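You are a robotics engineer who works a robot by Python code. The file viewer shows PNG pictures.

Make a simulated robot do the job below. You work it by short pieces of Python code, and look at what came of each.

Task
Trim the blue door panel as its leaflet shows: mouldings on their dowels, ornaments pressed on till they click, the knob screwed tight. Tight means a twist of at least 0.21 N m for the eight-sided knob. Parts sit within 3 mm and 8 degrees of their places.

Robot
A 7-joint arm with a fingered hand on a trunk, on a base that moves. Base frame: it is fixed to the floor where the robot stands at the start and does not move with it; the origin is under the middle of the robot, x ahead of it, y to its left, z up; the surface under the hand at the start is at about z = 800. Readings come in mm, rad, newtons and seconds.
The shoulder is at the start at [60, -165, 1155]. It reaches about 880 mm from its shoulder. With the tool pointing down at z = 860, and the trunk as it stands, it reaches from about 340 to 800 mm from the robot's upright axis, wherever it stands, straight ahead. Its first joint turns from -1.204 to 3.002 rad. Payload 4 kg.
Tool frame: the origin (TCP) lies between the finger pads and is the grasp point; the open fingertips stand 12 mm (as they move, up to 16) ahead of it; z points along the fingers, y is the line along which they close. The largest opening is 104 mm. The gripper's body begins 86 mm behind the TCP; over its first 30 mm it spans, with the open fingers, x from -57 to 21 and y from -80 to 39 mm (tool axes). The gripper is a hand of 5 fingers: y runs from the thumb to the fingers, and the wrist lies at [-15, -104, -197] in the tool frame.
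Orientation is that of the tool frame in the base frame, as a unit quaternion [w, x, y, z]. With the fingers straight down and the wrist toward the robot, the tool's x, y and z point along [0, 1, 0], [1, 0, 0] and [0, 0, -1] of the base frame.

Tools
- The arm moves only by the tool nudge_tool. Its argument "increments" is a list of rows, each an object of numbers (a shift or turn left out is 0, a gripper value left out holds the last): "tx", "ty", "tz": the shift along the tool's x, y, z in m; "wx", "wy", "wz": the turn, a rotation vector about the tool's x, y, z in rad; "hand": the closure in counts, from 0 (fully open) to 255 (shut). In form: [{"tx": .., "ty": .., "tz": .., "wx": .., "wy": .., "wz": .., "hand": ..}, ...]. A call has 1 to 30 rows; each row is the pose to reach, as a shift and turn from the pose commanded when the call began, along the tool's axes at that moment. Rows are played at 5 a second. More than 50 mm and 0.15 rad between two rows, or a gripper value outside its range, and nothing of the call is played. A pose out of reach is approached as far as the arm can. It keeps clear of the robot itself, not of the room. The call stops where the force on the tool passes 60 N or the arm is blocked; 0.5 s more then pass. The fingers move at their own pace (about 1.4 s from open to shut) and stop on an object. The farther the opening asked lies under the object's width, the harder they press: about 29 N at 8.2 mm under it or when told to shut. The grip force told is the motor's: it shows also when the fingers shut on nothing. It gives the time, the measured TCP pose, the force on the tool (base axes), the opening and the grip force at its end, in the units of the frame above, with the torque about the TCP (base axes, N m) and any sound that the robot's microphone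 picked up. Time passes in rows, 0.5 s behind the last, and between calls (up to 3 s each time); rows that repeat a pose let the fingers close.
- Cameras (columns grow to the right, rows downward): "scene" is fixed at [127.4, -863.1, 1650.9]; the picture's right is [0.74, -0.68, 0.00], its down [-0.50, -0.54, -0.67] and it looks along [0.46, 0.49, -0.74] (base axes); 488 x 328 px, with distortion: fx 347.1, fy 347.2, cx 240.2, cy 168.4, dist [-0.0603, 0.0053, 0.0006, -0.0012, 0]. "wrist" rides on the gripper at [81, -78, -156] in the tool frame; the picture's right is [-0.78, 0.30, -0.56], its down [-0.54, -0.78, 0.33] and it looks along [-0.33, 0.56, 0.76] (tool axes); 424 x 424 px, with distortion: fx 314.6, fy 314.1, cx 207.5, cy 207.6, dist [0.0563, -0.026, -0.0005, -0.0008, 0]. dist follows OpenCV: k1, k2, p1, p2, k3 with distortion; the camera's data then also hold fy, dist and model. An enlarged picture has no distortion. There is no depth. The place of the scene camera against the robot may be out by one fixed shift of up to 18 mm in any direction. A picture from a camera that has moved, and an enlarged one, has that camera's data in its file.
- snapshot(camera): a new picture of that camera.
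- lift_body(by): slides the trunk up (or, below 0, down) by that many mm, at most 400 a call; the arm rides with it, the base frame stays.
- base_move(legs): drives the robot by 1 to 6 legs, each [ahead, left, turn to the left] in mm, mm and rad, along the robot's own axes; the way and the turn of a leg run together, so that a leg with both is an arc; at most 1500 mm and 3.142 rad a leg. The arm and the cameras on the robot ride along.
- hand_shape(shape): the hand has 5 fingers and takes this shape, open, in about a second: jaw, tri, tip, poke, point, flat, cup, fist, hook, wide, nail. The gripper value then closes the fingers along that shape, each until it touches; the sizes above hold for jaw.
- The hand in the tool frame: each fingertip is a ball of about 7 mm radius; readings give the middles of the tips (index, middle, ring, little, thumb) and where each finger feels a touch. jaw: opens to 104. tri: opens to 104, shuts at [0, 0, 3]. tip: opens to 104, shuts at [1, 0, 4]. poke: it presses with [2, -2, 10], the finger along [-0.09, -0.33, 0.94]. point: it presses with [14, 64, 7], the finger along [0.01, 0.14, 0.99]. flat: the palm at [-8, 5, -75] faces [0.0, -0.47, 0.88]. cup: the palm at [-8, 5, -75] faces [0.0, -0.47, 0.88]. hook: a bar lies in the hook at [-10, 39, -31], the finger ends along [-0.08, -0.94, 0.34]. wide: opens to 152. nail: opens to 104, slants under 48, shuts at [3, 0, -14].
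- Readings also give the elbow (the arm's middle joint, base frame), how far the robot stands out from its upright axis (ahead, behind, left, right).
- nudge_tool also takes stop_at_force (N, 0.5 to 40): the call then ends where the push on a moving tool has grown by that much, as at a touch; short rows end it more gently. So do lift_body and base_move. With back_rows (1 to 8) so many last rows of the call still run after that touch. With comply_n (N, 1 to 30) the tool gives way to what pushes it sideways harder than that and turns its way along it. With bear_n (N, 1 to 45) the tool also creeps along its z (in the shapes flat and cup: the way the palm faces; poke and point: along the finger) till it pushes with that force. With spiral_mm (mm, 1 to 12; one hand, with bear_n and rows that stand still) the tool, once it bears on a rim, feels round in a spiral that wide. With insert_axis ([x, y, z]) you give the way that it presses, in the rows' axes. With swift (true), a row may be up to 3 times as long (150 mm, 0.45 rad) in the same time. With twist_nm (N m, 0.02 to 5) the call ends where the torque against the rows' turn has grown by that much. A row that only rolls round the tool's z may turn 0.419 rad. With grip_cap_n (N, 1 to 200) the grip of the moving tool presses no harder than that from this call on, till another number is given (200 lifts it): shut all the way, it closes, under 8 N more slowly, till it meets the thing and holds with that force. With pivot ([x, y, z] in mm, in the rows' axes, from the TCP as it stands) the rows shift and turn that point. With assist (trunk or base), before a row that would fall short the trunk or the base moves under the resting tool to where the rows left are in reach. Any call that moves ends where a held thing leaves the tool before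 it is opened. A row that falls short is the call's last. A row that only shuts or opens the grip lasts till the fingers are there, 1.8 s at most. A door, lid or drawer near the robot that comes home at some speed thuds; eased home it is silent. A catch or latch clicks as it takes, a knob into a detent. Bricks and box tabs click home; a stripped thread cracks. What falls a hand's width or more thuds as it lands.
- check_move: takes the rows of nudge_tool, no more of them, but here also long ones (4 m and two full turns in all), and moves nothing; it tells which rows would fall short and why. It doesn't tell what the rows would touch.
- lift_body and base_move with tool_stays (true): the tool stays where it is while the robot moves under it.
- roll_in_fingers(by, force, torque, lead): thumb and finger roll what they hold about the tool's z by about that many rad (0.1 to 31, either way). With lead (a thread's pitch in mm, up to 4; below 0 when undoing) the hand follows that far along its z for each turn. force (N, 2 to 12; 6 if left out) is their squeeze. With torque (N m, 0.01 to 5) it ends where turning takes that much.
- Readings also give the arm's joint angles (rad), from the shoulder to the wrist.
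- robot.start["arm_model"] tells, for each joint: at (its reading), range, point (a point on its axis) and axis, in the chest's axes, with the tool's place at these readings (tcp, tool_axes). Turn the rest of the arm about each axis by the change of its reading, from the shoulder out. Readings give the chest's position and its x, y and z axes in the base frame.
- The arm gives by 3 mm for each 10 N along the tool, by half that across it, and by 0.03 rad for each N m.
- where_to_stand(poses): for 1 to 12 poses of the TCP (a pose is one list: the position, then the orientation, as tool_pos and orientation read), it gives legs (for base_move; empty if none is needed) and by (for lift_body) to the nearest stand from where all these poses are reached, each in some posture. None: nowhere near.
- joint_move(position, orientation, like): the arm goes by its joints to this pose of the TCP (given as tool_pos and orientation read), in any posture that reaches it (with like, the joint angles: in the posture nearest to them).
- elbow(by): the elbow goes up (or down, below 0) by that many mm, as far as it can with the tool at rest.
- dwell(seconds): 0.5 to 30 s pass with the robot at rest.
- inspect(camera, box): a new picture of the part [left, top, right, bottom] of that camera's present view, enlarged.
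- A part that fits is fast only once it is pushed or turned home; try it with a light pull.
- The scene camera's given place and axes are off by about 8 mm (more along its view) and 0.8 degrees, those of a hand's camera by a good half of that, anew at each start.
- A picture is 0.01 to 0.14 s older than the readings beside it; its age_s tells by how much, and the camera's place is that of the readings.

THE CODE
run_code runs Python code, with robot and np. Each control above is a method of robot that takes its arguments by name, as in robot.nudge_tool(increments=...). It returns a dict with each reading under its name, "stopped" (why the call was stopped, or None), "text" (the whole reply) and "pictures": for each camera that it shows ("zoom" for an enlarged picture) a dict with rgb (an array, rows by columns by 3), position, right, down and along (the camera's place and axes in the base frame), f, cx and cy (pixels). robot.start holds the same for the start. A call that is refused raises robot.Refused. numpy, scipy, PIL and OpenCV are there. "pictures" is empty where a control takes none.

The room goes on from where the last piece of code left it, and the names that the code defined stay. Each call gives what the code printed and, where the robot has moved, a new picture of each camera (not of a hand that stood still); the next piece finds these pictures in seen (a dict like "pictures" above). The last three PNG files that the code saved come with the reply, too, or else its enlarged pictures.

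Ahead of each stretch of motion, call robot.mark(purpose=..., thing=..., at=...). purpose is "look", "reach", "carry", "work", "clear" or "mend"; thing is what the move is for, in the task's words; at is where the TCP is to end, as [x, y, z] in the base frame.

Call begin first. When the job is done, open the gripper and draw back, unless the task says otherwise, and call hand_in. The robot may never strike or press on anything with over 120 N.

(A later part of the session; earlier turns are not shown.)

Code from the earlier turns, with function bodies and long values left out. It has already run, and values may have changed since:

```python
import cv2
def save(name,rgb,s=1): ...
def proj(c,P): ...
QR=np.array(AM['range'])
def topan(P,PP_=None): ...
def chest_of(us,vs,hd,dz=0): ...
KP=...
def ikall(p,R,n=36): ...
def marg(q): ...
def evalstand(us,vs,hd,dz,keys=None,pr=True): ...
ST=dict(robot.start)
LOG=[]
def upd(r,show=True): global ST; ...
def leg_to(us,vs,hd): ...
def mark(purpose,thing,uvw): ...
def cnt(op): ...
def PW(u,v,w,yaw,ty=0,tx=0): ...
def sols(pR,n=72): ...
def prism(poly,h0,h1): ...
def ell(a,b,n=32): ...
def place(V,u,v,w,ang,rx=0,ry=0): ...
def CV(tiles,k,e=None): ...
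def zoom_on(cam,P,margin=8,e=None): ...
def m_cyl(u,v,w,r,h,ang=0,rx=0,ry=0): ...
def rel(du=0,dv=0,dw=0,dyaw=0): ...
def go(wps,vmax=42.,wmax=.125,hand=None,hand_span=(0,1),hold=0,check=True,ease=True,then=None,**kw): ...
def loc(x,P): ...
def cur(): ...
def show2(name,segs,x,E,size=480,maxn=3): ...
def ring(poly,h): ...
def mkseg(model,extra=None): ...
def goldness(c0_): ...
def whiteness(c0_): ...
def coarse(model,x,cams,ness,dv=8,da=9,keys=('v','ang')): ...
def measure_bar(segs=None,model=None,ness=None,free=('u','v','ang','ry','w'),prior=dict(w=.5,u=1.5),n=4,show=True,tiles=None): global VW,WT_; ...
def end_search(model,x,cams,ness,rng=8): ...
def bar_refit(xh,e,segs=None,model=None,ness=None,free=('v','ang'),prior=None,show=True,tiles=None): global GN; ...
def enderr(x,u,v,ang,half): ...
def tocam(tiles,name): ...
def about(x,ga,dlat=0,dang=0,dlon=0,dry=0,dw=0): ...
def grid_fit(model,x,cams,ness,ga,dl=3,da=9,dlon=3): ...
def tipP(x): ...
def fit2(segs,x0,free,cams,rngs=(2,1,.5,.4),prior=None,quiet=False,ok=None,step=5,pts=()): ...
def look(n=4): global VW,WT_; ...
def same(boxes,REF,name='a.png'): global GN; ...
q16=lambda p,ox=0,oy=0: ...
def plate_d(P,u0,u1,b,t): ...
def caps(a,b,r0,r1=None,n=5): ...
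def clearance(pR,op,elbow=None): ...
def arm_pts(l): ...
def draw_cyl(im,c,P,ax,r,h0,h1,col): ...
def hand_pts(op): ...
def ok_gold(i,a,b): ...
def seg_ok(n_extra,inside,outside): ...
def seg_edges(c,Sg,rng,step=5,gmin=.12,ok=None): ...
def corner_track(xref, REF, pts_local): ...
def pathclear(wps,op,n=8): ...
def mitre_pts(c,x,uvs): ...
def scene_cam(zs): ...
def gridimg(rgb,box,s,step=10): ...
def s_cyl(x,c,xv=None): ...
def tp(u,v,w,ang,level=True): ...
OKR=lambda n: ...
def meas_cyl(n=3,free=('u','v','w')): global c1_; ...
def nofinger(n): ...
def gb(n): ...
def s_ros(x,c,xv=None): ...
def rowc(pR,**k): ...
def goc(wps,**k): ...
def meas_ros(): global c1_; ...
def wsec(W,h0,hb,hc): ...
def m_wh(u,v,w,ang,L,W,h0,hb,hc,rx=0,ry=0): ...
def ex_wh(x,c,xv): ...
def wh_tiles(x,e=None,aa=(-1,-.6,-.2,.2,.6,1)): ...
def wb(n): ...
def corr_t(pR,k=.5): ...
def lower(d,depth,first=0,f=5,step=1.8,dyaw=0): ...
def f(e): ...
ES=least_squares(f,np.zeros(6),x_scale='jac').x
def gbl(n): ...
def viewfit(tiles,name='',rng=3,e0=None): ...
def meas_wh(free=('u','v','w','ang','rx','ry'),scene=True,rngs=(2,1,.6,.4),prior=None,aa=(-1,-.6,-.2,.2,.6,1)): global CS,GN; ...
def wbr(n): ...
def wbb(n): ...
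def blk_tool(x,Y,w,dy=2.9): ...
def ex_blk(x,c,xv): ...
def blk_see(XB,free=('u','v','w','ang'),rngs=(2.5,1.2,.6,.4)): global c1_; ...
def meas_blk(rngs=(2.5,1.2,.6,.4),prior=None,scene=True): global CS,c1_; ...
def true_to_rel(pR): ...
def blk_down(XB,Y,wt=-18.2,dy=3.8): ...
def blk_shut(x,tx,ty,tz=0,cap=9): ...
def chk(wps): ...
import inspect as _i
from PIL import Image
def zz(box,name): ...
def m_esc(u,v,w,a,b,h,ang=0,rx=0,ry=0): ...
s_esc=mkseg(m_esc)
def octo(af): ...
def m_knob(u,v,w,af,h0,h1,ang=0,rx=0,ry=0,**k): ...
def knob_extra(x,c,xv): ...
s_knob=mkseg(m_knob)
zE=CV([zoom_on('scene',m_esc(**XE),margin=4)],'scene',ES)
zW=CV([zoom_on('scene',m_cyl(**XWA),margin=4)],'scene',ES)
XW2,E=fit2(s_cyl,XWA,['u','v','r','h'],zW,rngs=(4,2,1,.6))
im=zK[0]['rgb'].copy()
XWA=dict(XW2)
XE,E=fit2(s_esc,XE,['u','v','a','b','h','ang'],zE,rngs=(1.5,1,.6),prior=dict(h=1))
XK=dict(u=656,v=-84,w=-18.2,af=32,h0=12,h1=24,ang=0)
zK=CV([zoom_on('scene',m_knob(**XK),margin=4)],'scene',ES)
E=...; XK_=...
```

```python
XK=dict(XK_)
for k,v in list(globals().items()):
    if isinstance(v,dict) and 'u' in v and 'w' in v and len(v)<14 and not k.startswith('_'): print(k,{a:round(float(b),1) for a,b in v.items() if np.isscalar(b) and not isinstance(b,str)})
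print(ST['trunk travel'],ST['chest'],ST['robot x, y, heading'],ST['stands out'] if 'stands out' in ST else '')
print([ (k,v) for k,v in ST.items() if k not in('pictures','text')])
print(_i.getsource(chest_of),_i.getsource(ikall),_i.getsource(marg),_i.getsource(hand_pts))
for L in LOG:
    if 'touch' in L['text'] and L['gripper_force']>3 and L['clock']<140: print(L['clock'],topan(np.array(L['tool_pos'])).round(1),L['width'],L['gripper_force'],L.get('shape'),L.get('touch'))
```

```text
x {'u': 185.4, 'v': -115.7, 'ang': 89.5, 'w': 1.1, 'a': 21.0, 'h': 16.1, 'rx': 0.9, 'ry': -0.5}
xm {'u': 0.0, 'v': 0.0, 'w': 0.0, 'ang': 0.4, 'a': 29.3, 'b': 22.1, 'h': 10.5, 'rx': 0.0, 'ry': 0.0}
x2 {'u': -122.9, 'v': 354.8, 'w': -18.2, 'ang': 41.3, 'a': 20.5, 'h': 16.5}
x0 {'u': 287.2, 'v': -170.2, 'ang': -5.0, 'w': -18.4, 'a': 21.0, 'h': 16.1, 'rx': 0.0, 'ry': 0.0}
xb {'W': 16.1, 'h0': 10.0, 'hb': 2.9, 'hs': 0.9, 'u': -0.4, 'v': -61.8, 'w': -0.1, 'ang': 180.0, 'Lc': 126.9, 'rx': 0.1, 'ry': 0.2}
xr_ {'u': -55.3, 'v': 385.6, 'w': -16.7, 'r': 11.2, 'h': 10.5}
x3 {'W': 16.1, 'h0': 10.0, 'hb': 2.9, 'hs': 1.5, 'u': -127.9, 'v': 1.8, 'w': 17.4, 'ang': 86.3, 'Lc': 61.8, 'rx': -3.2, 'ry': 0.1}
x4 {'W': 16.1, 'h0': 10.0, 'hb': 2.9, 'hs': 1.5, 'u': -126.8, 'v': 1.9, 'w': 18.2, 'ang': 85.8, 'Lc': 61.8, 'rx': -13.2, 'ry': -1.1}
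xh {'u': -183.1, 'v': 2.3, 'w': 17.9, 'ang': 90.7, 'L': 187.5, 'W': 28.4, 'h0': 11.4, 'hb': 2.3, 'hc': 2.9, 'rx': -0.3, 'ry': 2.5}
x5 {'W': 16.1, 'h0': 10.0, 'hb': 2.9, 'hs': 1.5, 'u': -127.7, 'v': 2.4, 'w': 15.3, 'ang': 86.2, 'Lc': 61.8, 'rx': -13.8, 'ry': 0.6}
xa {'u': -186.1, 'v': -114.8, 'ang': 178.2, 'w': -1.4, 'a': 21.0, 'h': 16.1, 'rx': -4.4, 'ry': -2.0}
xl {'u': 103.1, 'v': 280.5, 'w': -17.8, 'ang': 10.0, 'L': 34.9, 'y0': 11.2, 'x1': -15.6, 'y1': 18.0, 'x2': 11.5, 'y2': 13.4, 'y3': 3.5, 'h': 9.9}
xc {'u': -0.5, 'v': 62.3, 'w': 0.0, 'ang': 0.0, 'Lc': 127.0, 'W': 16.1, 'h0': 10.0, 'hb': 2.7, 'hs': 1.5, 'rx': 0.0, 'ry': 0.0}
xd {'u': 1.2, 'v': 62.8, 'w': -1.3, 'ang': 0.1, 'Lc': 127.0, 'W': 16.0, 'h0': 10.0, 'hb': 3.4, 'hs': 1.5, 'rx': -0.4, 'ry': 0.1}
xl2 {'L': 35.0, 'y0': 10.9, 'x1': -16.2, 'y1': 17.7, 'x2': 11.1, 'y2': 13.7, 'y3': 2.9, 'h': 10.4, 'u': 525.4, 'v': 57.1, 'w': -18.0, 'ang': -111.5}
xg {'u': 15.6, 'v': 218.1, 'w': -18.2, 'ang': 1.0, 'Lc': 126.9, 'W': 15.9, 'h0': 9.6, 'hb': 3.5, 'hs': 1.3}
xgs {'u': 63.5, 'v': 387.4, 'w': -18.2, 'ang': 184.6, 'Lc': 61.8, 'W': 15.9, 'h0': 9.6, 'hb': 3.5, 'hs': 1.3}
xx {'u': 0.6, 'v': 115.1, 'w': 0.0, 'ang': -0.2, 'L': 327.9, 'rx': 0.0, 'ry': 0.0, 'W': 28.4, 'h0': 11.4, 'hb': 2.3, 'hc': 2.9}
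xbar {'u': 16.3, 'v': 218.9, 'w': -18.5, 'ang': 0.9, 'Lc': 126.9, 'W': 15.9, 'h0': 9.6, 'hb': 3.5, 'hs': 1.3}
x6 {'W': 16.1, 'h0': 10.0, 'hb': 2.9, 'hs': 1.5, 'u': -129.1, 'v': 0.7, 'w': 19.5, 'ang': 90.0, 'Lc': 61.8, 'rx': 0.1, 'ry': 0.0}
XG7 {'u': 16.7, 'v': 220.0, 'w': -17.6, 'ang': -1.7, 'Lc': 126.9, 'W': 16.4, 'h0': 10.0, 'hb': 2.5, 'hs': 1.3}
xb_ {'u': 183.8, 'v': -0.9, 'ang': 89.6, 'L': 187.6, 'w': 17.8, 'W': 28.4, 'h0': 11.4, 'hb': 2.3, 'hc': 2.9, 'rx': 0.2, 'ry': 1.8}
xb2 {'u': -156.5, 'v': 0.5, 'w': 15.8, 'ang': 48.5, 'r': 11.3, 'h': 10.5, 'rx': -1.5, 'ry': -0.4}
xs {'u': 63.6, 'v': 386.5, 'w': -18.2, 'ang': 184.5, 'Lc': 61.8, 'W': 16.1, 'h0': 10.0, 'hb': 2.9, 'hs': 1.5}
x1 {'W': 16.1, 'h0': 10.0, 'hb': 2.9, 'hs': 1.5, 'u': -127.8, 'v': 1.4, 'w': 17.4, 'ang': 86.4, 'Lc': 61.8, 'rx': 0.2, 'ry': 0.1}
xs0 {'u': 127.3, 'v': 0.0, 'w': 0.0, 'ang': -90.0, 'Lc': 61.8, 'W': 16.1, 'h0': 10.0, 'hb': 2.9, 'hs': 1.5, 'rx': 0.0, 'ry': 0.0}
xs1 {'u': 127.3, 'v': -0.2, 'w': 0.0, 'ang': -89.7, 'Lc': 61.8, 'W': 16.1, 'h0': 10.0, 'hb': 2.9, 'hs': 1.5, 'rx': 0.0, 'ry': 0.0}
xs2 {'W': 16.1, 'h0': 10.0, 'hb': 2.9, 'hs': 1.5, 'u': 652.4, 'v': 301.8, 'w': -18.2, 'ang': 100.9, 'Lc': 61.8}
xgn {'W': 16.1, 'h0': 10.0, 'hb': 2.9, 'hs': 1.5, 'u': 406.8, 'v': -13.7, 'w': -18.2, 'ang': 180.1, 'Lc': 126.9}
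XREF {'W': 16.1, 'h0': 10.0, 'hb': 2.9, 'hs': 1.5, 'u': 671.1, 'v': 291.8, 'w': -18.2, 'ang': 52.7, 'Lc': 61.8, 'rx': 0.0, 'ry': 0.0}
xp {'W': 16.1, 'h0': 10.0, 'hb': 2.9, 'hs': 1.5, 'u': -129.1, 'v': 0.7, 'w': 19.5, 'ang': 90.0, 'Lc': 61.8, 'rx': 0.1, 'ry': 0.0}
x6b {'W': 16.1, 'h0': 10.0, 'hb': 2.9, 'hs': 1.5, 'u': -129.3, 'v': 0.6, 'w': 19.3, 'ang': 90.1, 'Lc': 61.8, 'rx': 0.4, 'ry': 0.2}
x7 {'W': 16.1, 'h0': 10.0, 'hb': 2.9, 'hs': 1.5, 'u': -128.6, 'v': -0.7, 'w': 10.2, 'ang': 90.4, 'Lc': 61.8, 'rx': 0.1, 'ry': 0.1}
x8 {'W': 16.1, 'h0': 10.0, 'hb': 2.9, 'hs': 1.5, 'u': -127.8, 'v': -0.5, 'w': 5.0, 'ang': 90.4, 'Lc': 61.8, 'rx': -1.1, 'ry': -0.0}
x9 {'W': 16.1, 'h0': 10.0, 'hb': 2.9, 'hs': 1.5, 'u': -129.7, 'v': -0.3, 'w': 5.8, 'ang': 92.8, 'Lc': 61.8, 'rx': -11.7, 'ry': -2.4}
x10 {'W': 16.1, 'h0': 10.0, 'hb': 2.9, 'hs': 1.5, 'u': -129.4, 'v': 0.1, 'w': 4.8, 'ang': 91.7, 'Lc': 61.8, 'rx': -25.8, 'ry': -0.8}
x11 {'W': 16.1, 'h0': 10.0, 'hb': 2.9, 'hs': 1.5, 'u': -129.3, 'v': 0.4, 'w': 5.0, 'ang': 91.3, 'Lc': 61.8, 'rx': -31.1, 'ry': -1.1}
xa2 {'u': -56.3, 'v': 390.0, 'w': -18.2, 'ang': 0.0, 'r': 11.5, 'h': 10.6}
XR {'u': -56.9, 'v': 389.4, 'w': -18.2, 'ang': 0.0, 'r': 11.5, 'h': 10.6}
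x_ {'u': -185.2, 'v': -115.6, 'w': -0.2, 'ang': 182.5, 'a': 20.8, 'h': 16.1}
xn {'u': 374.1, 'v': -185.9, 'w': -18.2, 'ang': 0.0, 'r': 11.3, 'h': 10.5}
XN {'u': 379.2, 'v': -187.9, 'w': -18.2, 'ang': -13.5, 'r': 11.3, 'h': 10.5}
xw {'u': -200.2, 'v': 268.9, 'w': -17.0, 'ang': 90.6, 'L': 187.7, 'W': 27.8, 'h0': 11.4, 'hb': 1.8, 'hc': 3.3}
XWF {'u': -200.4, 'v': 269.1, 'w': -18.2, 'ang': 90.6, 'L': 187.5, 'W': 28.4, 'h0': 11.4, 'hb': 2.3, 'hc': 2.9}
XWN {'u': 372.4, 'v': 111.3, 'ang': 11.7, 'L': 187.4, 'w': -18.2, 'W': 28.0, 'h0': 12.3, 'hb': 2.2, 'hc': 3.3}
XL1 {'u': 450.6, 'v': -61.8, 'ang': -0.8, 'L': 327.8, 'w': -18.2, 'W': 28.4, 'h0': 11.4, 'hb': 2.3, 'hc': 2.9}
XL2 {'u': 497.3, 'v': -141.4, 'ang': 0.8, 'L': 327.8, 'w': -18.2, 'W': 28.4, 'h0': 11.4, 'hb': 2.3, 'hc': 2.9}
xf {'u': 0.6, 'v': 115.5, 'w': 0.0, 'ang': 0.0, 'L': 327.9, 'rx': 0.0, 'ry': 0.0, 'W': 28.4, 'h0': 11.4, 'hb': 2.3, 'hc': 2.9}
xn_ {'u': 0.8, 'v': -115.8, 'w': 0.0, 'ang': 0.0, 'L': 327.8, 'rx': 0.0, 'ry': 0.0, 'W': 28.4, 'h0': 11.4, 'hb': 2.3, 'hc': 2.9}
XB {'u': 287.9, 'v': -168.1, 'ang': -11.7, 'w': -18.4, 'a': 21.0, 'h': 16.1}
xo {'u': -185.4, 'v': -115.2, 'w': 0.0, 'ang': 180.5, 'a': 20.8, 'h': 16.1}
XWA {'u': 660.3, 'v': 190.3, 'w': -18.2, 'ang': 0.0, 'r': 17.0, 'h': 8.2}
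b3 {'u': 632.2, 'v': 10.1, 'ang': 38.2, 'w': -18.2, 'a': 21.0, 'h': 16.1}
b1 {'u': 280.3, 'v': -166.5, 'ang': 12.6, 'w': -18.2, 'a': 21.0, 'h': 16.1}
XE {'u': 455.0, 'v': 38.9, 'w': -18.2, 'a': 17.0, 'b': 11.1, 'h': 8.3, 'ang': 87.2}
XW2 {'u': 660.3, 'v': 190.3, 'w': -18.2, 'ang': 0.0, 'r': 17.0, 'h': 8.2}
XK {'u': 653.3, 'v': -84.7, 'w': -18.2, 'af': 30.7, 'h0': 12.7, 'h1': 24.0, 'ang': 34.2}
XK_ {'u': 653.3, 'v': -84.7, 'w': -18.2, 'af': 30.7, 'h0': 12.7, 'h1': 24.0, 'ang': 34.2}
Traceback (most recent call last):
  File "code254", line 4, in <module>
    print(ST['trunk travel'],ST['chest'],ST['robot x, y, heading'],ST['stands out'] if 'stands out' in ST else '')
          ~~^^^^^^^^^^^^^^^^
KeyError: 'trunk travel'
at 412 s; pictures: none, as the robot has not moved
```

```python
print(ST['text'])
print(list(ST.keys()))
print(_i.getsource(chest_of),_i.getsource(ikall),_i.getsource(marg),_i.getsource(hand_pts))
last=None
for L in LOG:
    if 'touch:' in L['text'] and L['gripper_force']>3 and L['clock']<330:
        w=round(L['width'])
        if last is None or abs(w-last)>2:
            print(round(L['clock']),topan(np.array(L['tool_pos'])).round(1),L['width'],L['gripper_force'],[l for l in L['text'].split('\n') if l.startswith(('touch','shape','fingertips'))])
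        last=w
```

```text
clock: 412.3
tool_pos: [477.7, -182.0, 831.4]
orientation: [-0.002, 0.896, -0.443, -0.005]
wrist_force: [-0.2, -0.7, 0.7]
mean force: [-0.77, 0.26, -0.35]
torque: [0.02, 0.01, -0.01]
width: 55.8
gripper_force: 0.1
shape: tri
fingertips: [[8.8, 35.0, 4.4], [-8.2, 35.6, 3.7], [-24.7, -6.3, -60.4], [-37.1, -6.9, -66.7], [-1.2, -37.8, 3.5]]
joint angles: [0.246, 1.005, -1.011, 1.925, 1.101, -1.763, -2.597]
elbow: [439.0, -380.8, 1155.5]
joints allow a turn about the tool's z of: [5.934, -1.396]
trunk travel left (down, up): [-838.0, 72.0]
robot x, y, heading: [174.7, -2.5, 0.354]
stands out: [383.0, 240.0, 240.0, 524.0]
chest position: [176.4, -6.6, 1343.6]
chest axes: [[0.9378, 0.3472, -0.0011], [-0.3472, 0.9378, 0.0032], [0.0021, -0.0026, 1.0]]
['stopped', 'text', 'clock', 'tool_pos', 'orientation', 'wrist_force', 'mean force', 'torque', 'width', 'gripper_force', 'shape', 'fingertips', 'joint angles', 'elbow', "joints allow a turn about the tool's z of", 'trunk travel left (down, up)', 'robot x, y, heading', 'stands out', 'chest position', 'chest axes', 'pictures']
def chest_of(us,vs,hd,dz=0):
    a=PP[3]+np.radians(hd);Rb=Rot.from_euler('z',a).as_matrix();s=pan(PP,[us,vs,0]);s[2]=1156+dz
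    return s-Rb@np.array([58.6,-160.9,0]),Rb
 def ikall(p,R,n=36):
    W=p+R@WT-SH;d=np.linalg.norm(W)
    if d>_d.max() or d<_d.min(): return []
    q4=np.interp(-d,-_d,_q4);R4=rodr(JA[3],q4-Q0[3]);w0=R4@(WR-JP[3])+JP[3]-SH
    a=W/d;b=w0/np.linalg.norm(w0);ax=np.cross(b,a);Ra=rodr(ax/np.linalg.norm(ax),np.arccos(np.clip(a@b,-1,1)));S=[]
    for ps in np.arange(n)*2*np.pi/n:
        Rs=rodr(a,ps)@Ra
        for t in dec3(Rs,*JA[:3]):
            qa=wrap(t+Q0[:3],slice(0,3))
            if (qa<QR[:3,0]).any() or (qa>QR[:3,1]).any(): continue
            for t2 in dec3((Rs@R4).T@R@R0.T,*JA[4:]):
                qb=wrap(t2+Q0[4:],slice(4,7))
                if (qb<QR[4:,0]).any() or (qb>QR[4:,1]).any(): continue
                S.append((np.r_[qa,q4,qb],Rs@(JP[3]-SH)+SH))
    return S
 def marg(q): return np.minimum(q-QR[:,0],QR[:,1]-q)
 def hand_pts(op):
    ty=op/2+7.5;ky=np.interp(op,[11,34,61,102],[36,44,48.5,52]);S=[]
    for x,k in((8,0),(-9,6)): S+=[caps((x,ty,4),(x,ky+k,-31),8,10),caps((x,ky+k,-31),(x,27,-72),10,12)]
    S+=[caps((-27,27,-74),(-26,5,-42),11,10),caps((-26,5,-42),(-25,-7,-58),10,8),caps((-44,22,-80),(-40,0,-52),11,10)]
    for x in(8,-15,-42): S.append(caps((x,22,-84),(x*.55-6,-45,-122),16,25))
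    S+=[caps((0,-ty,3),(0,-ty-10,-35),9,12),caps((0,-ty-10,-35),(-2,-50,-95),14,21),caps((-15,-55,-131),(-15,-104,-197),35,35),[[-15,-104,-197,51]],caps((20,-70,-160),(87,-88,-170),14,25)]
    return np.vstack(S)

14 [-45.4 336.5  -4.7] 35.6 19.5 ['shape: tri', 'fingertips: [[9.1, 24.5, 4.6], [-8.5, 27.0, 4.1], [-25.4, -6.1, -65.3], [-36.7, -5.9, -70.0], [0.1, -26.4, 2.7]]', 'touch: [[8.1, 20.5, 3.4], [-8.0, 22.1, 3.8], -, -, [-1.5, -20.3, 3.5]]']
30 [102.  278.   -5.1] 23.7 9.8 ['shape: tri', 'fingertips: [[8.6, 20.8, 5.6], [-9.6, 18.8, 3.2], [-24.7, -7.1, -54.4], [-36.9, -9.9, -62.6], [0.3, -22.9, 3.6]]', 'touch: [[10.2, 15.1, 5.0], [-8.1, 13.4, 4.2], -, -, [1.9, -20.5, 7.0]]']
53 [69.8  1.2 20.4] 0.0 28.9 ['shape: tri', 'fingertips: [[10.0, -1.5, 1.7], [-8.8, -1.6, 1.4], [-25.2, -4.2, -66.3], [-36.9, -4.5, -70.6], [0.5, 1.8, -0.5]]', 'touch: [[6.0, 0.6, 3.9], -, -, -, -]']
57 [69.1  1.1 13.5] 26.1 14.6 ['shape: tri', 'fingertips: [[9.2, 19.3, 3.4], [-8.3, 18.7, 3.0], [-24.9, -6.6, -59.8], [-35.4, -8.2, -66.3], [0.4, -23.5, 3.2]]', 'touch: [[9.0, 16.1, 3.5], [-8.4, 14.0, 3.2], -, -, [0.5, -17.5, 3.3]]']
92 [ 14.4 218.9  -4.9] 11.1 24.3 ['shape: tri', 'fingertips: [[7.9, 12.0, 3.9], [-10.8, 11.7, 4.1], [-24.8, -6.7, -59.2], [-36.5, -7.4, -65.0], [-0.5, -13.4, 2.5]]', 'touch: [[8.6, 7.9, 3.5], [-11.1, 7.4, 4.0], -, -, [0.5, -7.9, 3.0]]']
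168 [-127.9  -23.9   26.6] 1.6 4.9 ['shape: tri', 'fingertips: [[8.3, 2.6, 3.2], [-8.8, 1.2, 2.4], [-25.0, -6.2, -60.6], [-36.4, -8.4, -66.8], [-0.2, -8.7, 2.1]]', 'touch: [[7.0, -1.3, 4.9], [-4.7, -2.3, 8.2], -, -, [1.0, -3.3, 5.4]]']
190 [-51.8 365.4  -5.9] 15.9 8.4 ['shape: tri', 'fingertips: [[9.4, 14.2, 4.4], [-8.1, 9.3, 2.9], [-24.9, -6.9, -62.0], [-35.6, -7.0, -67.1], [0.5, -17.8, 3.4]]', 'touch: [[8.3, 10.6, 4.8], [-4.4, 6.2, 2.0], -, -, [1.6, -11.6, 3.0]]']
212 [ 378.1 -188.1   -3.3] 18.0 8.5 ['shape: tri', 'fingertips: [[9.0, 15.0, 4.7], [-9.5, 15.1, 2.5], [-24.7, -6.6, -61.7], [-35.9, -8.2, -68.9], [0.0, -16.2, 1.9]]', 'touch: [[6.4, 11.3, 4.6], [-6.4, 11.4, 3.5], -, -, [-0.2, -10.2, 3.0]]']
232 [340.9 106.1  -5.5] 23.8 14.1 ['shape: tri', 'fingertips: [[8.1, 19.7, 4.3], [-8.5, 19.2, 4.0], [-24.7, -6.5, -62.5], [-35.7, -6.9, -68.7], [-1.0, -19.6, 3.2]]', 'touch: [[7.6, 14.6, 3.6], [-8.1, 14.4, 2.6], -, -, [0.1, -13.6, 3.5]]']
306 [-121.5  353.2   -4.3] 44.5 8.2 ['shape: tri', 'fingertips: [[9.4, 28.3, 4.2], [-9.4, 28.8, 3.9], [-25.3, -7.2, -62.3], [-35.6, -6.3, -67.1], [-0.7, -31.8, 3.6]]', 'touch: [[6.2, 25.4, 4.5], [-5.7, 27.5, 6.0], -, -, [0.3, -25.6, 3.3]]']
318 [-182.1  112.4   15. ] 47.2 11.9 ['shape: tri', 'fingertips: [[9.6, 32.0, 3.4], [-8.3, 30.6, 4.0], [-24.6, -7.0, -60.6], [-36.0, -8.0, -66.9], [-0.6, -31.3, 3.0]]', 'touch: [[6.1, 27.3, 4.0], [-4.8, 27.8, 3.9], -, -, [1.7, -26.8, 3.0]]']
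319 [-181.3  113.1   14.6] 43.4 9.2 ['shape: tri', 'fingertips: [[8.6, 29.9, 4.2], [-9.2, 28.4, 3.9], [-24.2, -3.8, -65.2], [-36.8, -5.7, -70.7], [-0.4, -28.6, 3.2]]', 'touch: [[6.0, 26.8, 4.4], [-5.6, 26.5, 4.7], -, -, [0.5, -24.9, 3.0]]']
at 412 s; pictures: none, as the robot has not moved
```

```python
KP.update({'wa%+d'%y:(660.3,190.3,-6,y,0) for y in (-90,-70,-45,-20,0,30)})
KP.update({'st%+d'%y:(0,-158.4,14,y,0) for y in (-120,-90,-45,0,45,90,135,180)})
KP.update({'e87':(455,39,-6,87,0),'e-93':(455,39,-6,-93,0),'ep0':(110,-158.4,12,0,0),'ep180':(110,-158.4,12,180,0)})
KP.update({'kn%+d'%y:(653,-85,5,y,0) for y in (-90,-45,0,45,90)})
K8=[k for k in KP if k.startswith(('wa+','wa-','st+','st-','kn+','kn-')) or k in('e87','e-93','ep0','ep180')]
print(' '*22,' '.join('%6s'%k for k in K8))
for st in ((167,-306,29,190),(167,-306,29,90),(167,-306,29,0),(167,-306,29,-80),(260,-306,29,100),(260,-306,29,30),(330,-306,29,130),(330,-306,29,60),(330,-306,29,0),(400,-290,40,100),(400,-290,40,30)):
    o=evalstand(*st,keys=K8,pr=False);print('%-22s'%(st,),' '.join('%6.2f'%o[k] for k in K8))
for y in (-90,-70,-45,-20,0,30): print(y,clearance(PW(660.3,190.3,-6,y),46).round())
```

```text
wa-90  wa-70  wa-45  wa-20   wa+0  wa+30 st-120  st-90  st-45   st+0  st+45  st+90 st+135 st+180    e87   e-93    ep0  ep180  kn-90  kn-45   kn+0  kn+45  kn+90
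(167, -306, 29, 190)    -1.00  -1.00  -1.00  -1.00  -1.00  -1.00   0.41   0.22   0.28   0.38   0.32   0.41   0.57   0.72   0.73   0.61   0.28   0.60   0.68   0.69   0.77  -1.00  -1.00
(167, -306, 29, 90)     -1.00   0.53   0.58   0.28  -1.00  -1.00   0.45   0.25  -1.00   0.08   0.01   0.12   0.31   0.47   0.89   0.42  -1.00   0.33   0.61   0.60   0.75   0.59  -1.00
(167, -306, 29, 0)       0.64   0.82   0.85   0.69   0.27  -1.00   0.33   0.15  -1.00  -1.00  -1.00  -1.00   0.14   0.31   0.71   0.57  -1.00   0.16   0.66   0.69   0.68   0.45   0.23
(167, -306, 29, -80)     0.76   0.87   0.78   0.80   0.53  -1.00   0.29   0.21   0.00  -1.00  -1.00  -1.00   0.05   0.24   0.58   0.50  -1.00   0.08   0.69   0.74   0.57   0.38   0.21
(260, -306, 29, 100)     0.83   0.99   1.00   0.96   0.78  -1.00   0.44   0.26  -1.00   0.01   0.19   0.26   0.47   0.69   0.91   0.36   0.09   0.47   0.48   0.51   0.77   0.83   0.72
(260, -306, 29, 30)      0.84   0.77   0.89   0.92   0.90   0.50   0.46   0.30   0.06  -1.00   0.02   0.10   0.34   0.57   0.75   0.29  -1.00   0.33   0.44   0.40   0.72   0.68   0.72
(330, -306, 29, 130)     0.86   1.06   1.10   1.02   1.02   0.64   0.40   0.24   0.04   0.17   0.42   0.47   0.69   0.78   0.99   0.28   0.31   0.67   0.46   0.42   0.73   0.69   0.83
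(330, -306, 29, 60)      0.70   0.90   0.92   0.93   0.92   0.89   0.42   0.27  -1.00   0.05   0.26   0.31   0.55   0.81   0.83   0.20  -1.00   0.52   0.26   0.29   0.58   0.65   0.69
(330, -306, 29, 0)       0.64   0.89   0.84   0.77   0.70   0.86   0.43   0.28  -1.00   0.18   0.15   0.21   0.46   0.73   0.72   0.14  -1.00   0.43   0.29   0.27   0.48   0.60   0.54
(400, -290, 40, 100)     0.68   0.63   0.79   0.86   0.87   0.90   0.38   0.24  -1.00   0.24   0.53   0.55   0.79   0.76   0.74   0.09   0.03   0.74   0.28   0.27   0.44   0.69   0.74
(400, -290, 40, 30)      0.69   0.85   0.75   0.69   0.68   0.72   0.38   0.24  -1.00   0.24   0.40   0.42   0.66   0.79   0.60   0.03  -1.00   0.61   0.17   0.12   0.30   0.56   0.66
-90 [-26.  15. 139.]
-70 [  5.  18. 174.]
-45 [ 23.  30. 203.]
-20 [ 36.  18. 195.]
0 [ 31.  19. 189.]
30 [ 17.  26. 191.]
at 412 s; pictures: none, as the robot has not moved
```

```python
print(' '*22,' '.join('%6s'%k for k in K8))
for st in ((300,-306,29,190),(330,-306,29,190),(360,-306,29,190),(390,-306,29,190),(420,-306,29,190),(360,-330,29,190),(390,-330,29,190),(360,-280,29,190),(390,-280,29,190)):
    o=evalstand(*st,keys=K8,pr=False);print('%-22s'%(st,),' '.join('%6.2f'%o[k] for k in K8))
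o=evalstand(360,-320,29,190,keys=K8)
print(robot.start['arm_model'] if 0 else QR.round(2))
```

```text
wa-90  wa-70  wa-45  wa-20   wa+0  wa+30 st-120  st-90  st-45   st+0  st+45  st+90 st+135 st+180    e87   e-93    ep0  ep180  kn-90  kn-45   kn+0  kn+45  kn+90
(300, -306, 29, 190)     0.58   0.80   0.88   0.81   0.61  -1.00   0.49   0.23   0.12   0.44   0.52   0.57   0.78   0.78   1.08   0.40   0.42   0.77   0.61   0.50   0.57   0.81   0.87
(330, -306, 29, 190)     0.71   0.90   0.99   0.93   0.78  -1.00   0.41   0.23   0.08   0.39   0.59   0.63   0.85   0.73   1.16   0.30   0.45   0.81   0.58   0.48   0.52   0.58   0.65
(360, -306, 29, 190)     0.80   0.98   1.07   1.04   0.91   0.51   0.34   0.21   0.08   0.37   0.66   0.70   0.85   0.64   1.10   0.26   0.45   0.80   0.55   0.44   0.77   0.55   0.69
(390, -306, 29, 190)     0.80   0.97   1.14   1.12   1.02   0.70   0.24   0.14   0.09   0.34   0.72   0.77   0.77   0.55   0.90   0.21   0.45   0.78   0.49   0.41   0.45   0.59   0.45
(420, -306, 29, 190)     0.76   0.92   1.18   1.20   1.11   0.84   0.11   0.04   0.15   0.32   0.64   0.77   0.69   0.45   0.86   0.17   0.42   0.78   0.47   0.39   0.43   0.57   0.46
(360, -330, 29, 190)     0.62   0.84   0.96   0.92   0.79  -1.00   0.33   0.15   0.04   0.40   0.68   0.74   0.86   0.64   1.08   0.27   0.43   0.82   0.53   0.49   0.53   0.59   0.83
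(390, -330, 29, 190)     0.71   0.92   1.03   1.02   0.91   0.52   0.24   0.08   0.14   0.36   0.75   0.81   0.77   0.54   0.87   0.23   0.46   0.81   0.50   0.47   0.64   0.85   0.35
(360, -280, 29, 190)     0.82   1.00   1.14   1.10   1.03   0.70   0.33   0.23   0.06   0.32   0.64   0.66   0.84   0.63   1.02   0.25   0.51   0.81   0.50   0.39   0.43   0.53   0.39
(390, -280, 29, 190)     0.78   0.94   1.07   1.15   1.06   0.85   0.23   0.17   0.07   0.28   0.68   0.74   0.76   0.54   0.95   0.20   0.46   0.81   0.49   0.36   0.40   0.56   0.63
wa-90 d=630 n26 margin 0.70 j4 [ 0.66  1.06 -1.3   0.74  0.97 -1.09  2.06] elb [554. -78. 387.] wr [ 397. -572. -337.]
wa-70 d=607 n26 margin 0.90 j4 [ 0.52  1.17 -1.21  0.94  0.82 -0.91  1.95] elb [ 588. -101.  402.] wr [ 361. -565. -337.]
wa-45 d=593 n24 margin 1.01 j4 [ 0.27  1.24 -0.99  1.04  0.66 -0.64  1.7 ] elb [ 615. -128.  410.] wr [ 316. -575. -337.]
wa-20 d=597 n24 margin 0.97 j4 [ 0.26  1.3  -1.11  1.01  0.74 -0.25  1.37] elb [ 624. -131.  426.] wr [ 279. -602. -337.]
 wa+0 d=615 n22 margin 0.84 j4 [-0.05  0.74  0.53  0.88  0.97 -0.73 -0.49] elb [ 565. -201.  284.] wr [ 261. -633. -337.]
wa+30 d=656 n25 margin 0.35 j4 [ 0.36  1.09 -1.01  0.38 -0.32  0.76  1.55] elb [ 584. -116.  373.] wr [ 255. -688. -337.]
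st-120 d=592 n 6 margin 0.35 j2 [ 1.03 -0.05 -1.81  1.04  1.58 -1.66 -2.51] elb [189. -85. 351.] wr [ 456.  142. -317.]
st-90 d=581 n 4 margin 0.18 j7 [ 1.1  -0.13 -1.99  1.12  1.48 -1.68 -2.82] elb [162. -92. 370.] wr [ 412.  174. -317.]
st-45 d=534 n 7 margin 0.03 j6 [ 0.16 -0.22 -0.86  1.38 -0.59 -1.98  2.02] elb [ 252. -303.  206.] wr [ 331.  172. -317.]
 st+0 d=472 n15 margin 0.39 j6 [ 0.07  0.01 -0.96  1.67 -0.57 -1.62  1.42] elb [ 334. -294.  190.] wr [ 276.  113. -317.]
st+45 d=431 n14 margin 0.67 j4 [ 0.32  0.37 -1.24  1.84 -0.13 -1.23  1.05] elb [ 401. -174.  223.] wr [ 278.   32. -317.]
st+90 d=444 n12 margin 0.72 j4 [ 0.63  0.54 -1.45  1.79  0.5  -0.76  0.32] elb [411. -87. 285.] wr [ 337.  -23. -317.]
st+135 d=499 n13 margin 0.85 j2 [ 0.74  0.45 -1.41  1.55  1.36 -0.9  -0.97] elb [372. -69. 298.] wr [ 418.  -21. -317.]
st+180 d=559 n11 margin 0.64 j2 [ 0.94  0.24 -1.61  1.25  1.71 -1.26 -1.74] elb [283. -54. 331.] wr [ 473.   38. -317.]
  e87 d=538 n25 margin 1.11 j3 [ 0.49  1.37 -1.46  1.36 -0.38  0.59  1.08] elb [ 627. -122.  454.] wr [ 284. -515. -337.]
 e-93 d=486 n21 margin 0.26 j6 [-0.03  0.12  0.36  1.61 -0.52 -1.74  1.7 ] elb [ 397. -288.  191.] wr [ 369. -321. -337.]
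  ep0 d=400 n16 margin 0.41 j6 [-0.09  0.3  -0.94  1.96 -0.54 -1.59  1.45] elb [ 444. -293.  199.] wr [ 223.   17. -319.]
ep180 d=493 n 9 margin 0.81 j3 [ 0.98  0.54 -1.76  1.58  1.73 -1.12 -1.73] elb [378. -26. 358.] wr [ 420.  -58. -319.]
kn-90 d=436 n26 margin 0.54 j6 [-0.55  0.22  0.7   1.82 -0.15 -1.47  1.54] elb [ 513. -417.  240.] wr [ 160. -432. -326.]
kn-45 d=426 n15 margin 0.47 j1 [-0.68  0.1   0.84  1.86  0.16 -0.91  0.69] elb [ 500. -472.  258.] wr [  79. -435. -326.]
 kn+0 d=467 n14 margin 0.51 j2 [-0.62  0.11  1.08  1.69  0.98 -0.94 -0.67] elb [ 498. -458.  249.] wr [  23. -494. -326.]
kn+45 d=528 n15 margin 0.57 j1 [-0.58  0.33  1.1   1.42  1.32 -1.35 -1.49] elb [ 552. -403.  259.] wr [  26. -574. -326.]
kn+90 d=572 n18 margin 1.04 j2 [ 0.02  1.53 -1.51  1.17  0.28  0.94  0.3 ] elb [ 655. -154.  494.] wr [  85. -630. -326.]
base [ 134.827 -193.689 1346.   ] [ 247.684 -449.259  527.883]
[[-1.15  2.97]
 [-0.4   2.57]
 [-2.57  2.57]
 [ 0.03  2.51]
 [-2.86  2.86]
 [-2.01  2.01]
 [-3.    3.  ]]
at 412 s; pictures: none, as the robot has not moved
```

```python
def zbig(box,sub,name,S=4):
    zs=[robot.inspect(camera='scene',box=box)['pictures']['zoom']['rgb'].astype(float) for _ in range(3)]
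    im=np.mean(zs,0).astype(np.uint8)[sub[1]:sub[3],sub[0]:sub[2]]
    Image.fromarray(im).resize((im.shape[1]*S,im.shape[0]*S),Image.LANCZOS).save(name)
zbig([272,160,353,214],(150,60,360,300),'a.png')
zbig([272,125,353,179],(300,120,470,310),'b.png',5)
zbig([250,120,331,174],(130,80,330,290),'c.png',4)
```

```text
at 412 s; pictures: a.png, b.png, c.png
```

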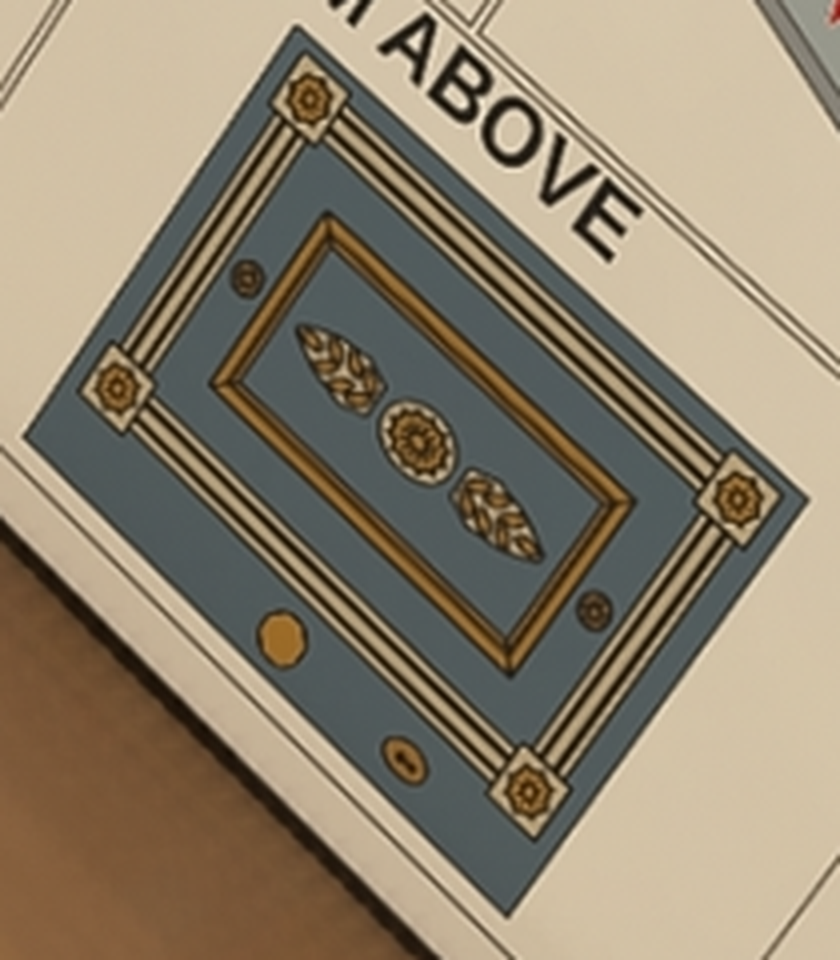

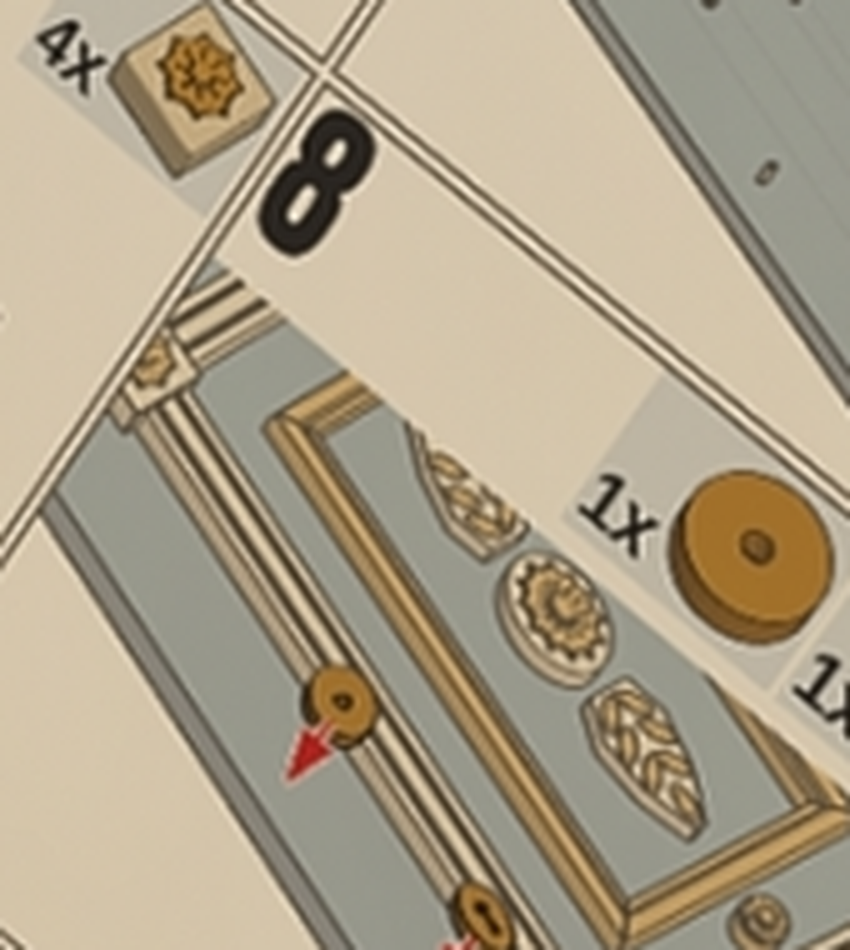

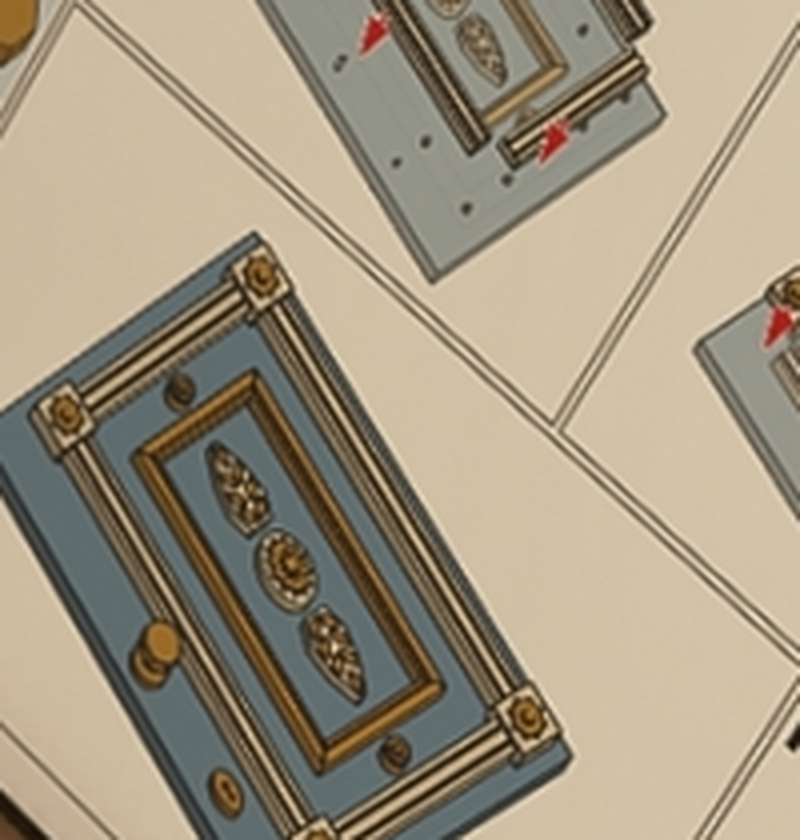

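```python
W_=[rel(0,0,16),PW(200,-105,60,212),PW(260,-85,85,160),PW(330,-60,90,100)]
go(W_,check='only')
leg=leg_to(340,-306,29);print(leg)
mark('reach','round backplate',[660,190,-6])
r=go(W_,hand=cnt(46),hand_span=(.3,.7));print(r['joint angles'],topan(np.array(r['elbow'])).round())
r=upd(robot.base_move(legs=[leg]));STAND=4
print(r['robot x, y, heading'],r['joint angles'],topan(np.array(r['elbow'])).round())
```

```text
20 every row is in reach
target [ 148.253 -172.509] 0.3543805990551876
[-83.74119572563758, -150.29928937043337, 0.0003805990551876137]
t=417.0 pan [331.94 -59.76  88.54] yaw 99.95 tilt [0.19 0.03] F [0.4, -0.1, 0.0] T [0.03, 0.01, 0.02] w 46.6 g 0.0 stop: None
   > joints allow a turn about the tool's z of: [1.92, -2.443]
[0.429, 1.794, -1.548, 1.778, 2.855, -0.649, -2.379] [ 471. -162.  579.]
t=419.2 pan [506.34 -57.03  88.5 ] yaw 99.99 tilt [0.13 0.08] F [0.4, -0.1, 0.8] T [0.01, 0.02, -0.01] w 46.6 g 0.1 stop: None
[150.7, -173.0, 0.353] [0.428, 1.794, -1.546, 1.777, 2.855, -0.651, -2.379] [ 643. -163.  576.]
at 419 s; pictures: scene, wrist
```

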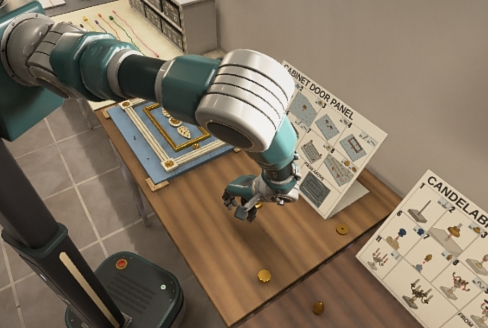

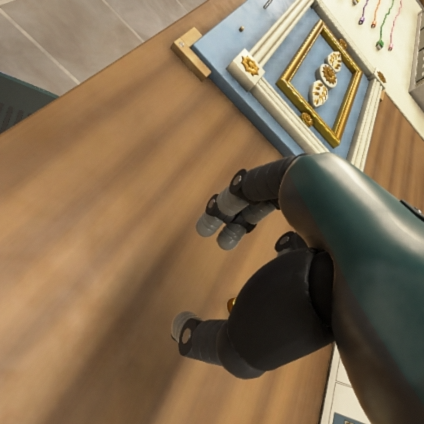

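```python
zW=CV([zoom_on('scene',m_cyl(**XWA),margin=4)],'scene',ES)
XW2,E=fit2(s_cyl,XWA,['u','v','r','h'],zW,rngs=(2,1,.6))
def wa_tool(x,Y,w,dy=1.0): return blk_tool(x,Y,w,dy)
for Y in (10,0,-15,-30):
    W_=[PW(600,20,85,55),PW(652,130,60,Y+8),wa_tool(XWA,Y,26)]
    go(W_,check='only');print(Y,pathclear(W_,46))
    chk(W_+[wa_tool(XWA,Y,-7)])
```

```text
u=660.33(0.07) v=190.27(0.11) r=17.05(0.07) h=8.11(0.29) n [28] mad 0.022
15 every row is in reach
[array([152., 194., 358.]), array([ 49.,  76., 249.]), array([ 23.,  25., 189.])]
10 None
would fall short: row 4 (row 4: joint 1, 3 at its end (1 is at the shoulder); short by 33.0 mm and 0.0 rad; another posture of the arm reaches the last pose; with assist the robot looks for a place from which the rows are in reach)
17 every row is in reach
[array([152., 194., 358.]), array([ 51.,  77., 248.]), array([ 30.,  24., 190.])]
0 None
would fall short: row 4 (row 4: joint 1, 3 at its end (1 is at the shoulder); short by 23.0 mm and 0.0 rad; another posture of the arm reaches the last pose; with assist the robot looks for a place from which the rows are in reach)
19 every row is in reach
[array([152., 194., 358.]), array([ 54.,  69., 250.]), array([ 40.,  26., 194.])]
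-15 None
would fall short: row 4 (row 4: joint 1, 3 at its end (1 is at the shoulder); short by 12.0 mm and 0.0 rad; another posture of the arm reaches the last pose; with assist the robot looks for a place from which the rows are in reach)
21 would fall short: row 21 (row 21: joint 1, 3 at its end (1 is at the shoulder); short by 4.0 mm and 0.0 rad; another posture of the arm reaches the last pose; with assist the robot looks for a place from which the rows are in reach)
[array([152., 194., 358.]), array([ 60.,  60., 255.]), array([ 38.,  33., 198.])]
-30 None
would fall short: row 4 (row 4: joint 1, 3 at its end (1 is at the shoulder); short by 32.0 mm and 0.0 rad; another posture of the arm reaches the last pose; with assist the robot looks for a place from which the rows are in reach)
at 419 s; pictures: scene, wrist, 3346_zoom.png
```

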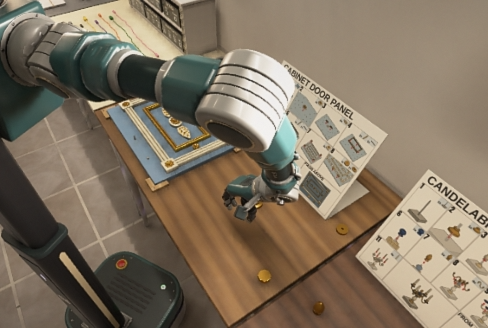

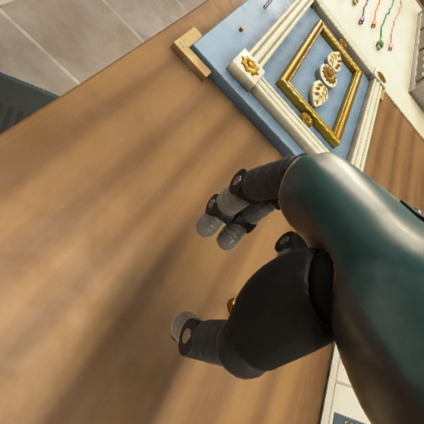

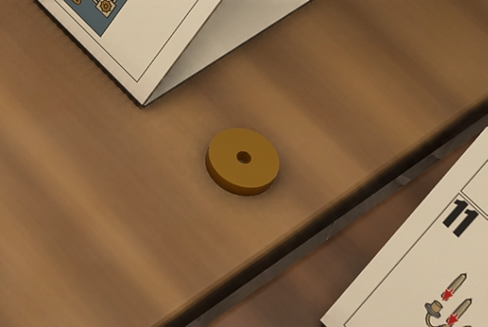

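```python
for q,e in sols(cur(),48):
    if q[5]<0 and q[1]>0: print(q.round(2),e.round(),marg(q).min().round(2))
print()
for q,e in sols(wa_tool(XWA,-15,-6),24):
    if q[1]>0: print(q.round(2),e.round(),marg(q).min().round(2))
```

```text
[ 1.87  2.06 -2.46  1.75  2.05 -1.02 -1.82] [ 679. -279.  466.] 0.1
[ 1.99  2.14 -2.48  1.75  1.94 -1.12 -1.78] [ 674. -296.  440.] 0.09
[-1.05  0.92  0.66  1.75  1.85 -1.21 -1.74] [ 666. -312.  414.] 0.1
[ 2.09  2.22 -2.48  1.75  1.85 -1.21 -1.74] [ 666. -312.  414.] 0.09
[-0.95  0.85  0.68  1.75  1.76 -1.31 -1.71] [ 655. -324.  387.] 0.2
[ 2.19  2.29 -2.46  1.75  1.76 -1.31 -1.71] [ 655. -324.  387.] 0.1
[-0.87  0.77  0.7   1.75  1.68 -1.42 -1.7 ] [ 641. -334.  360.] 0.29
[ 2.28  2.37 -2.44  1.75  1.68 -1.42 -1.7 ] [ 641. -334.  360.] 0.12
[-0.78  0.7   0.73  1.75  1.6  -1.52 -1.69] [ 625. -340.  334.] 0.37
[ 2.36  2.44 -2.41  1.75  1.6  -1.52 -1.69] [ 625. -340.  334.] 0.12
[-0.69  0.63  0.76  1.75  1.52 -1.62 -1.69] [ 606. -343.  309.] 0.38
[ 2.45  2.52 -2.38  1.75  1.52 -1.62 -1.69] [ 606. -343.  309.] 0.05
[-0.61  0.56  0.8   1.75  1.44 -1.73 -1.7 ] [ 585. -344.  286.] 0.28
[-0.53  0.49  0.85  1.75  1.35 -1.83 -1.72] [ 562. -340.  265.] 0.18
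[-0.44  0.43  0.9   1.75  1.26 -1.93 -1.75] [ 538. -334.  246.] 0.08
[ 1.14  0.28  2.09  1.75 -1.27 -1.91  2.82] [302.   1. 381.] 0.09
[ 1.23  0.33  2.15  1.75 -1.36 -1.81  2.8 ] [313.  13. 408.] 0.19
[ 1.31  0.39  2.2   1.75 -1.45 -1.71  2.78] [327.  23. 435.] 0.22
[ 1.4   0.45  2.26  1.75 -1.53 -1.61  2.77] [343.  29. 460.] 0.23
[ 1.48  0.51  2.31  1.75 -1.61 -1.51  2.77] [362.  32. 485.] 0.23
[ 1.56  0.58  2.35  1.75 -1.69 -1.4   2.78] [383.  33. 509.] 0.22
[ 1.65  0.65  2.39  1.75 -1.77 -1.3   2.8 ] [406.  30. 530.] 0.18
[ 1.73  0.72  2.42  1.75 -1.86 -1.2   2.82] [430.  23. 549.] 0.14
[ 1.82  0.8   2.45  1.75 -1.96 -1.1   2.86] [455.  14. 566.] 0.12
[ 1.91  0.87  2.47  1.75 -2.06 -1.01  2.91] [481.   2. 579.] 0.09
[ 2.01  0.95  2.48  1.75 -2.18 -0.92  2.98] [507. -13. 590.] 0.03
[-1.13  2.19 -0.66  1.75 -2.18 -0.92  2.98] [507. -13. 590.] 0.02
[ 2.4   1.18  2.4   1.75 -2.64 -0.71 -2.99] [580. -71. 602.] 0.01
[-0.74  1.97 -0.74  1.75 -2.64 -0.71 -2.99] [580. -71. 602.] 0.01
[ 2.59  1.24  2.3   1.75 -2.84 -0.67 -2.84] [601. -94. 598.] 0.03
[-0.55  1.9  -0.84  1.75 -2.84 -0.67 -2.84] [601. -94. 598.] 0.03
[ 0.54  1.78 -1.63  1.75  2.81 -0.68 -2.34] [ 652. -167.  569.] 0.05
[ 0.97  1.81 -1.96  1.75  2.62 -0.72 -2.2 ] [ 664. -191.  553.] 0.24
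[ 1.3   1.86 -2.2   1.75  2.45 -0.78 -2.07] [ 673. -215.  534.] 0.37
[ 1.54  1.92 -2.34  1.75  2.3  -0.85 -1.97] [ 678. -238.  513.] 0.23
[ 1.72  1.99 -2.42  1.75  2.16 -0.93 -1.89] [ 680. -259.  490.] 0.15

[-0.29  1.1  -0.11  1.02  0.98 -0.38  0.55] [ 621. -180.  370.] 0.87
[-0.29  1.1  -0.11  1.02 -2.16  0.38 -2.59] [ 621. -180.  370.] 0.41
[-0.29  0.98  0.12  1.02  0.92 -0.49  0.37] [ 609. -197.  339.] 0.87
[-0.29  0.98  0.12  1.02 -2.22  0.49 -2.77] [ 609. -197.  339.] 0.23
[-0.24  0.86  0.31  1.02  0.83 -0.59  0.2 ] [ 589. -208.  309.] 0.91
[-0.24  0.86  0.31  1.02 -2.31  0.59 -2.94] [ 589. -208.  309.] 0.07
[-0.17  0.75  0.49  1.02  0.73 -0.68  0.05] [ 564. -212.  282.] 0.98
[-0.08  0.64  0.67  1.02  0.62 -0.77 -0.11] [ 534. -208.  259.] 0.98
[ 0.02  0.55  0.84  1.02  0.5  -0.84 -0.26] [ 502. -197.  243.] 0.95
[ 0.02  0.55  0.84  1.02 -2.64  0.84  2.88] [ 502. -197.  243.] 0.12
[ 0.13  0.48  1.02  1.02  0.37 -0.89 -0.42] [ 470. -179.  234.] 0.88
[ 0.13  0.48  1.02  1.02 -2.77  0.89  2.72] [ 470. -179.  234.] 0.1
[ 0.25  0.42  1.19  1.02  0.24 -0.93 -0.57] [ 440. -157.  234.] 0.82
[ 0.38  0.39  1.37  1.02  0.11 -0.96 -0.73] [ 415. -130.  241.] 0.79
[ 0.52  0.37  1.56  1.02 -0.02 -0.96 -0.89] [ 395. -102.  256.] 0.78
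[ 0.65  0.38  1.74  1.02 -0.16 -0.95 -1.05] [383. -74. 277.] 0.79
[ 0.78  0.42  1.92  1.02 -0.29 -0.92 -1.21] [378. -48. 304.] 0.65
[0.78 0.42 1.92 1.02 2.85 0.92 1.93] [378. -48. 304.] 0.01
[ 0.9   0.47  2.1   1.02 -0.42 -0.87 -1.37] [382. -26. 334.] 0.47
[0.9  0.47 2.1  1.02 2.72 0.88 1.77] [382. -26. 334.] 0.14
[ 1.02  0.54  2.27  1.02 -0.54 -0.81 -1.53] [394.  -9. 365.] 0.29
[1.02 0.54 2.27 1.02 2.6  0.81 1.62] [394.  -9. 365.] 0.26
[ 1.12  0.63  2.44  1.02 -0.66 -0.74 -1.68] [414.   2. 395.] 0.12
[1.12 0.63 2.44 1.02 2.48 0.74 1.46] [414.   2. 395.] 0.12
[ 1.06  1.31 -2.34  1.02  2.39  0.13  0.07] [588. -76. 463.] 0.22
[ 0.58  1.36 -1.64  1.02  0.21 -0.09  2.03] [ 608. -104.  448.] 0.93
[ 0.05  1.32 -0.9   1.02  0.87 -0.17  1.13] [ 621. -132.  426.] 0.98
[ 0.05  1.32 -0.9   1.02 -2.27  0.17 -2.01] [ 621. -132.  426.] 0.59
[-0.2   1.22 -0.42  1.02  1.   -0.27  0.77] [ 625. -158.  400.] 0.95
[-0.2   1.22 -0.42  1.02 -2.15  0.27 -2.37] [ 625. -158.  400.] 0.63
at 419 s; pictures: none, as the robot has not moved
```

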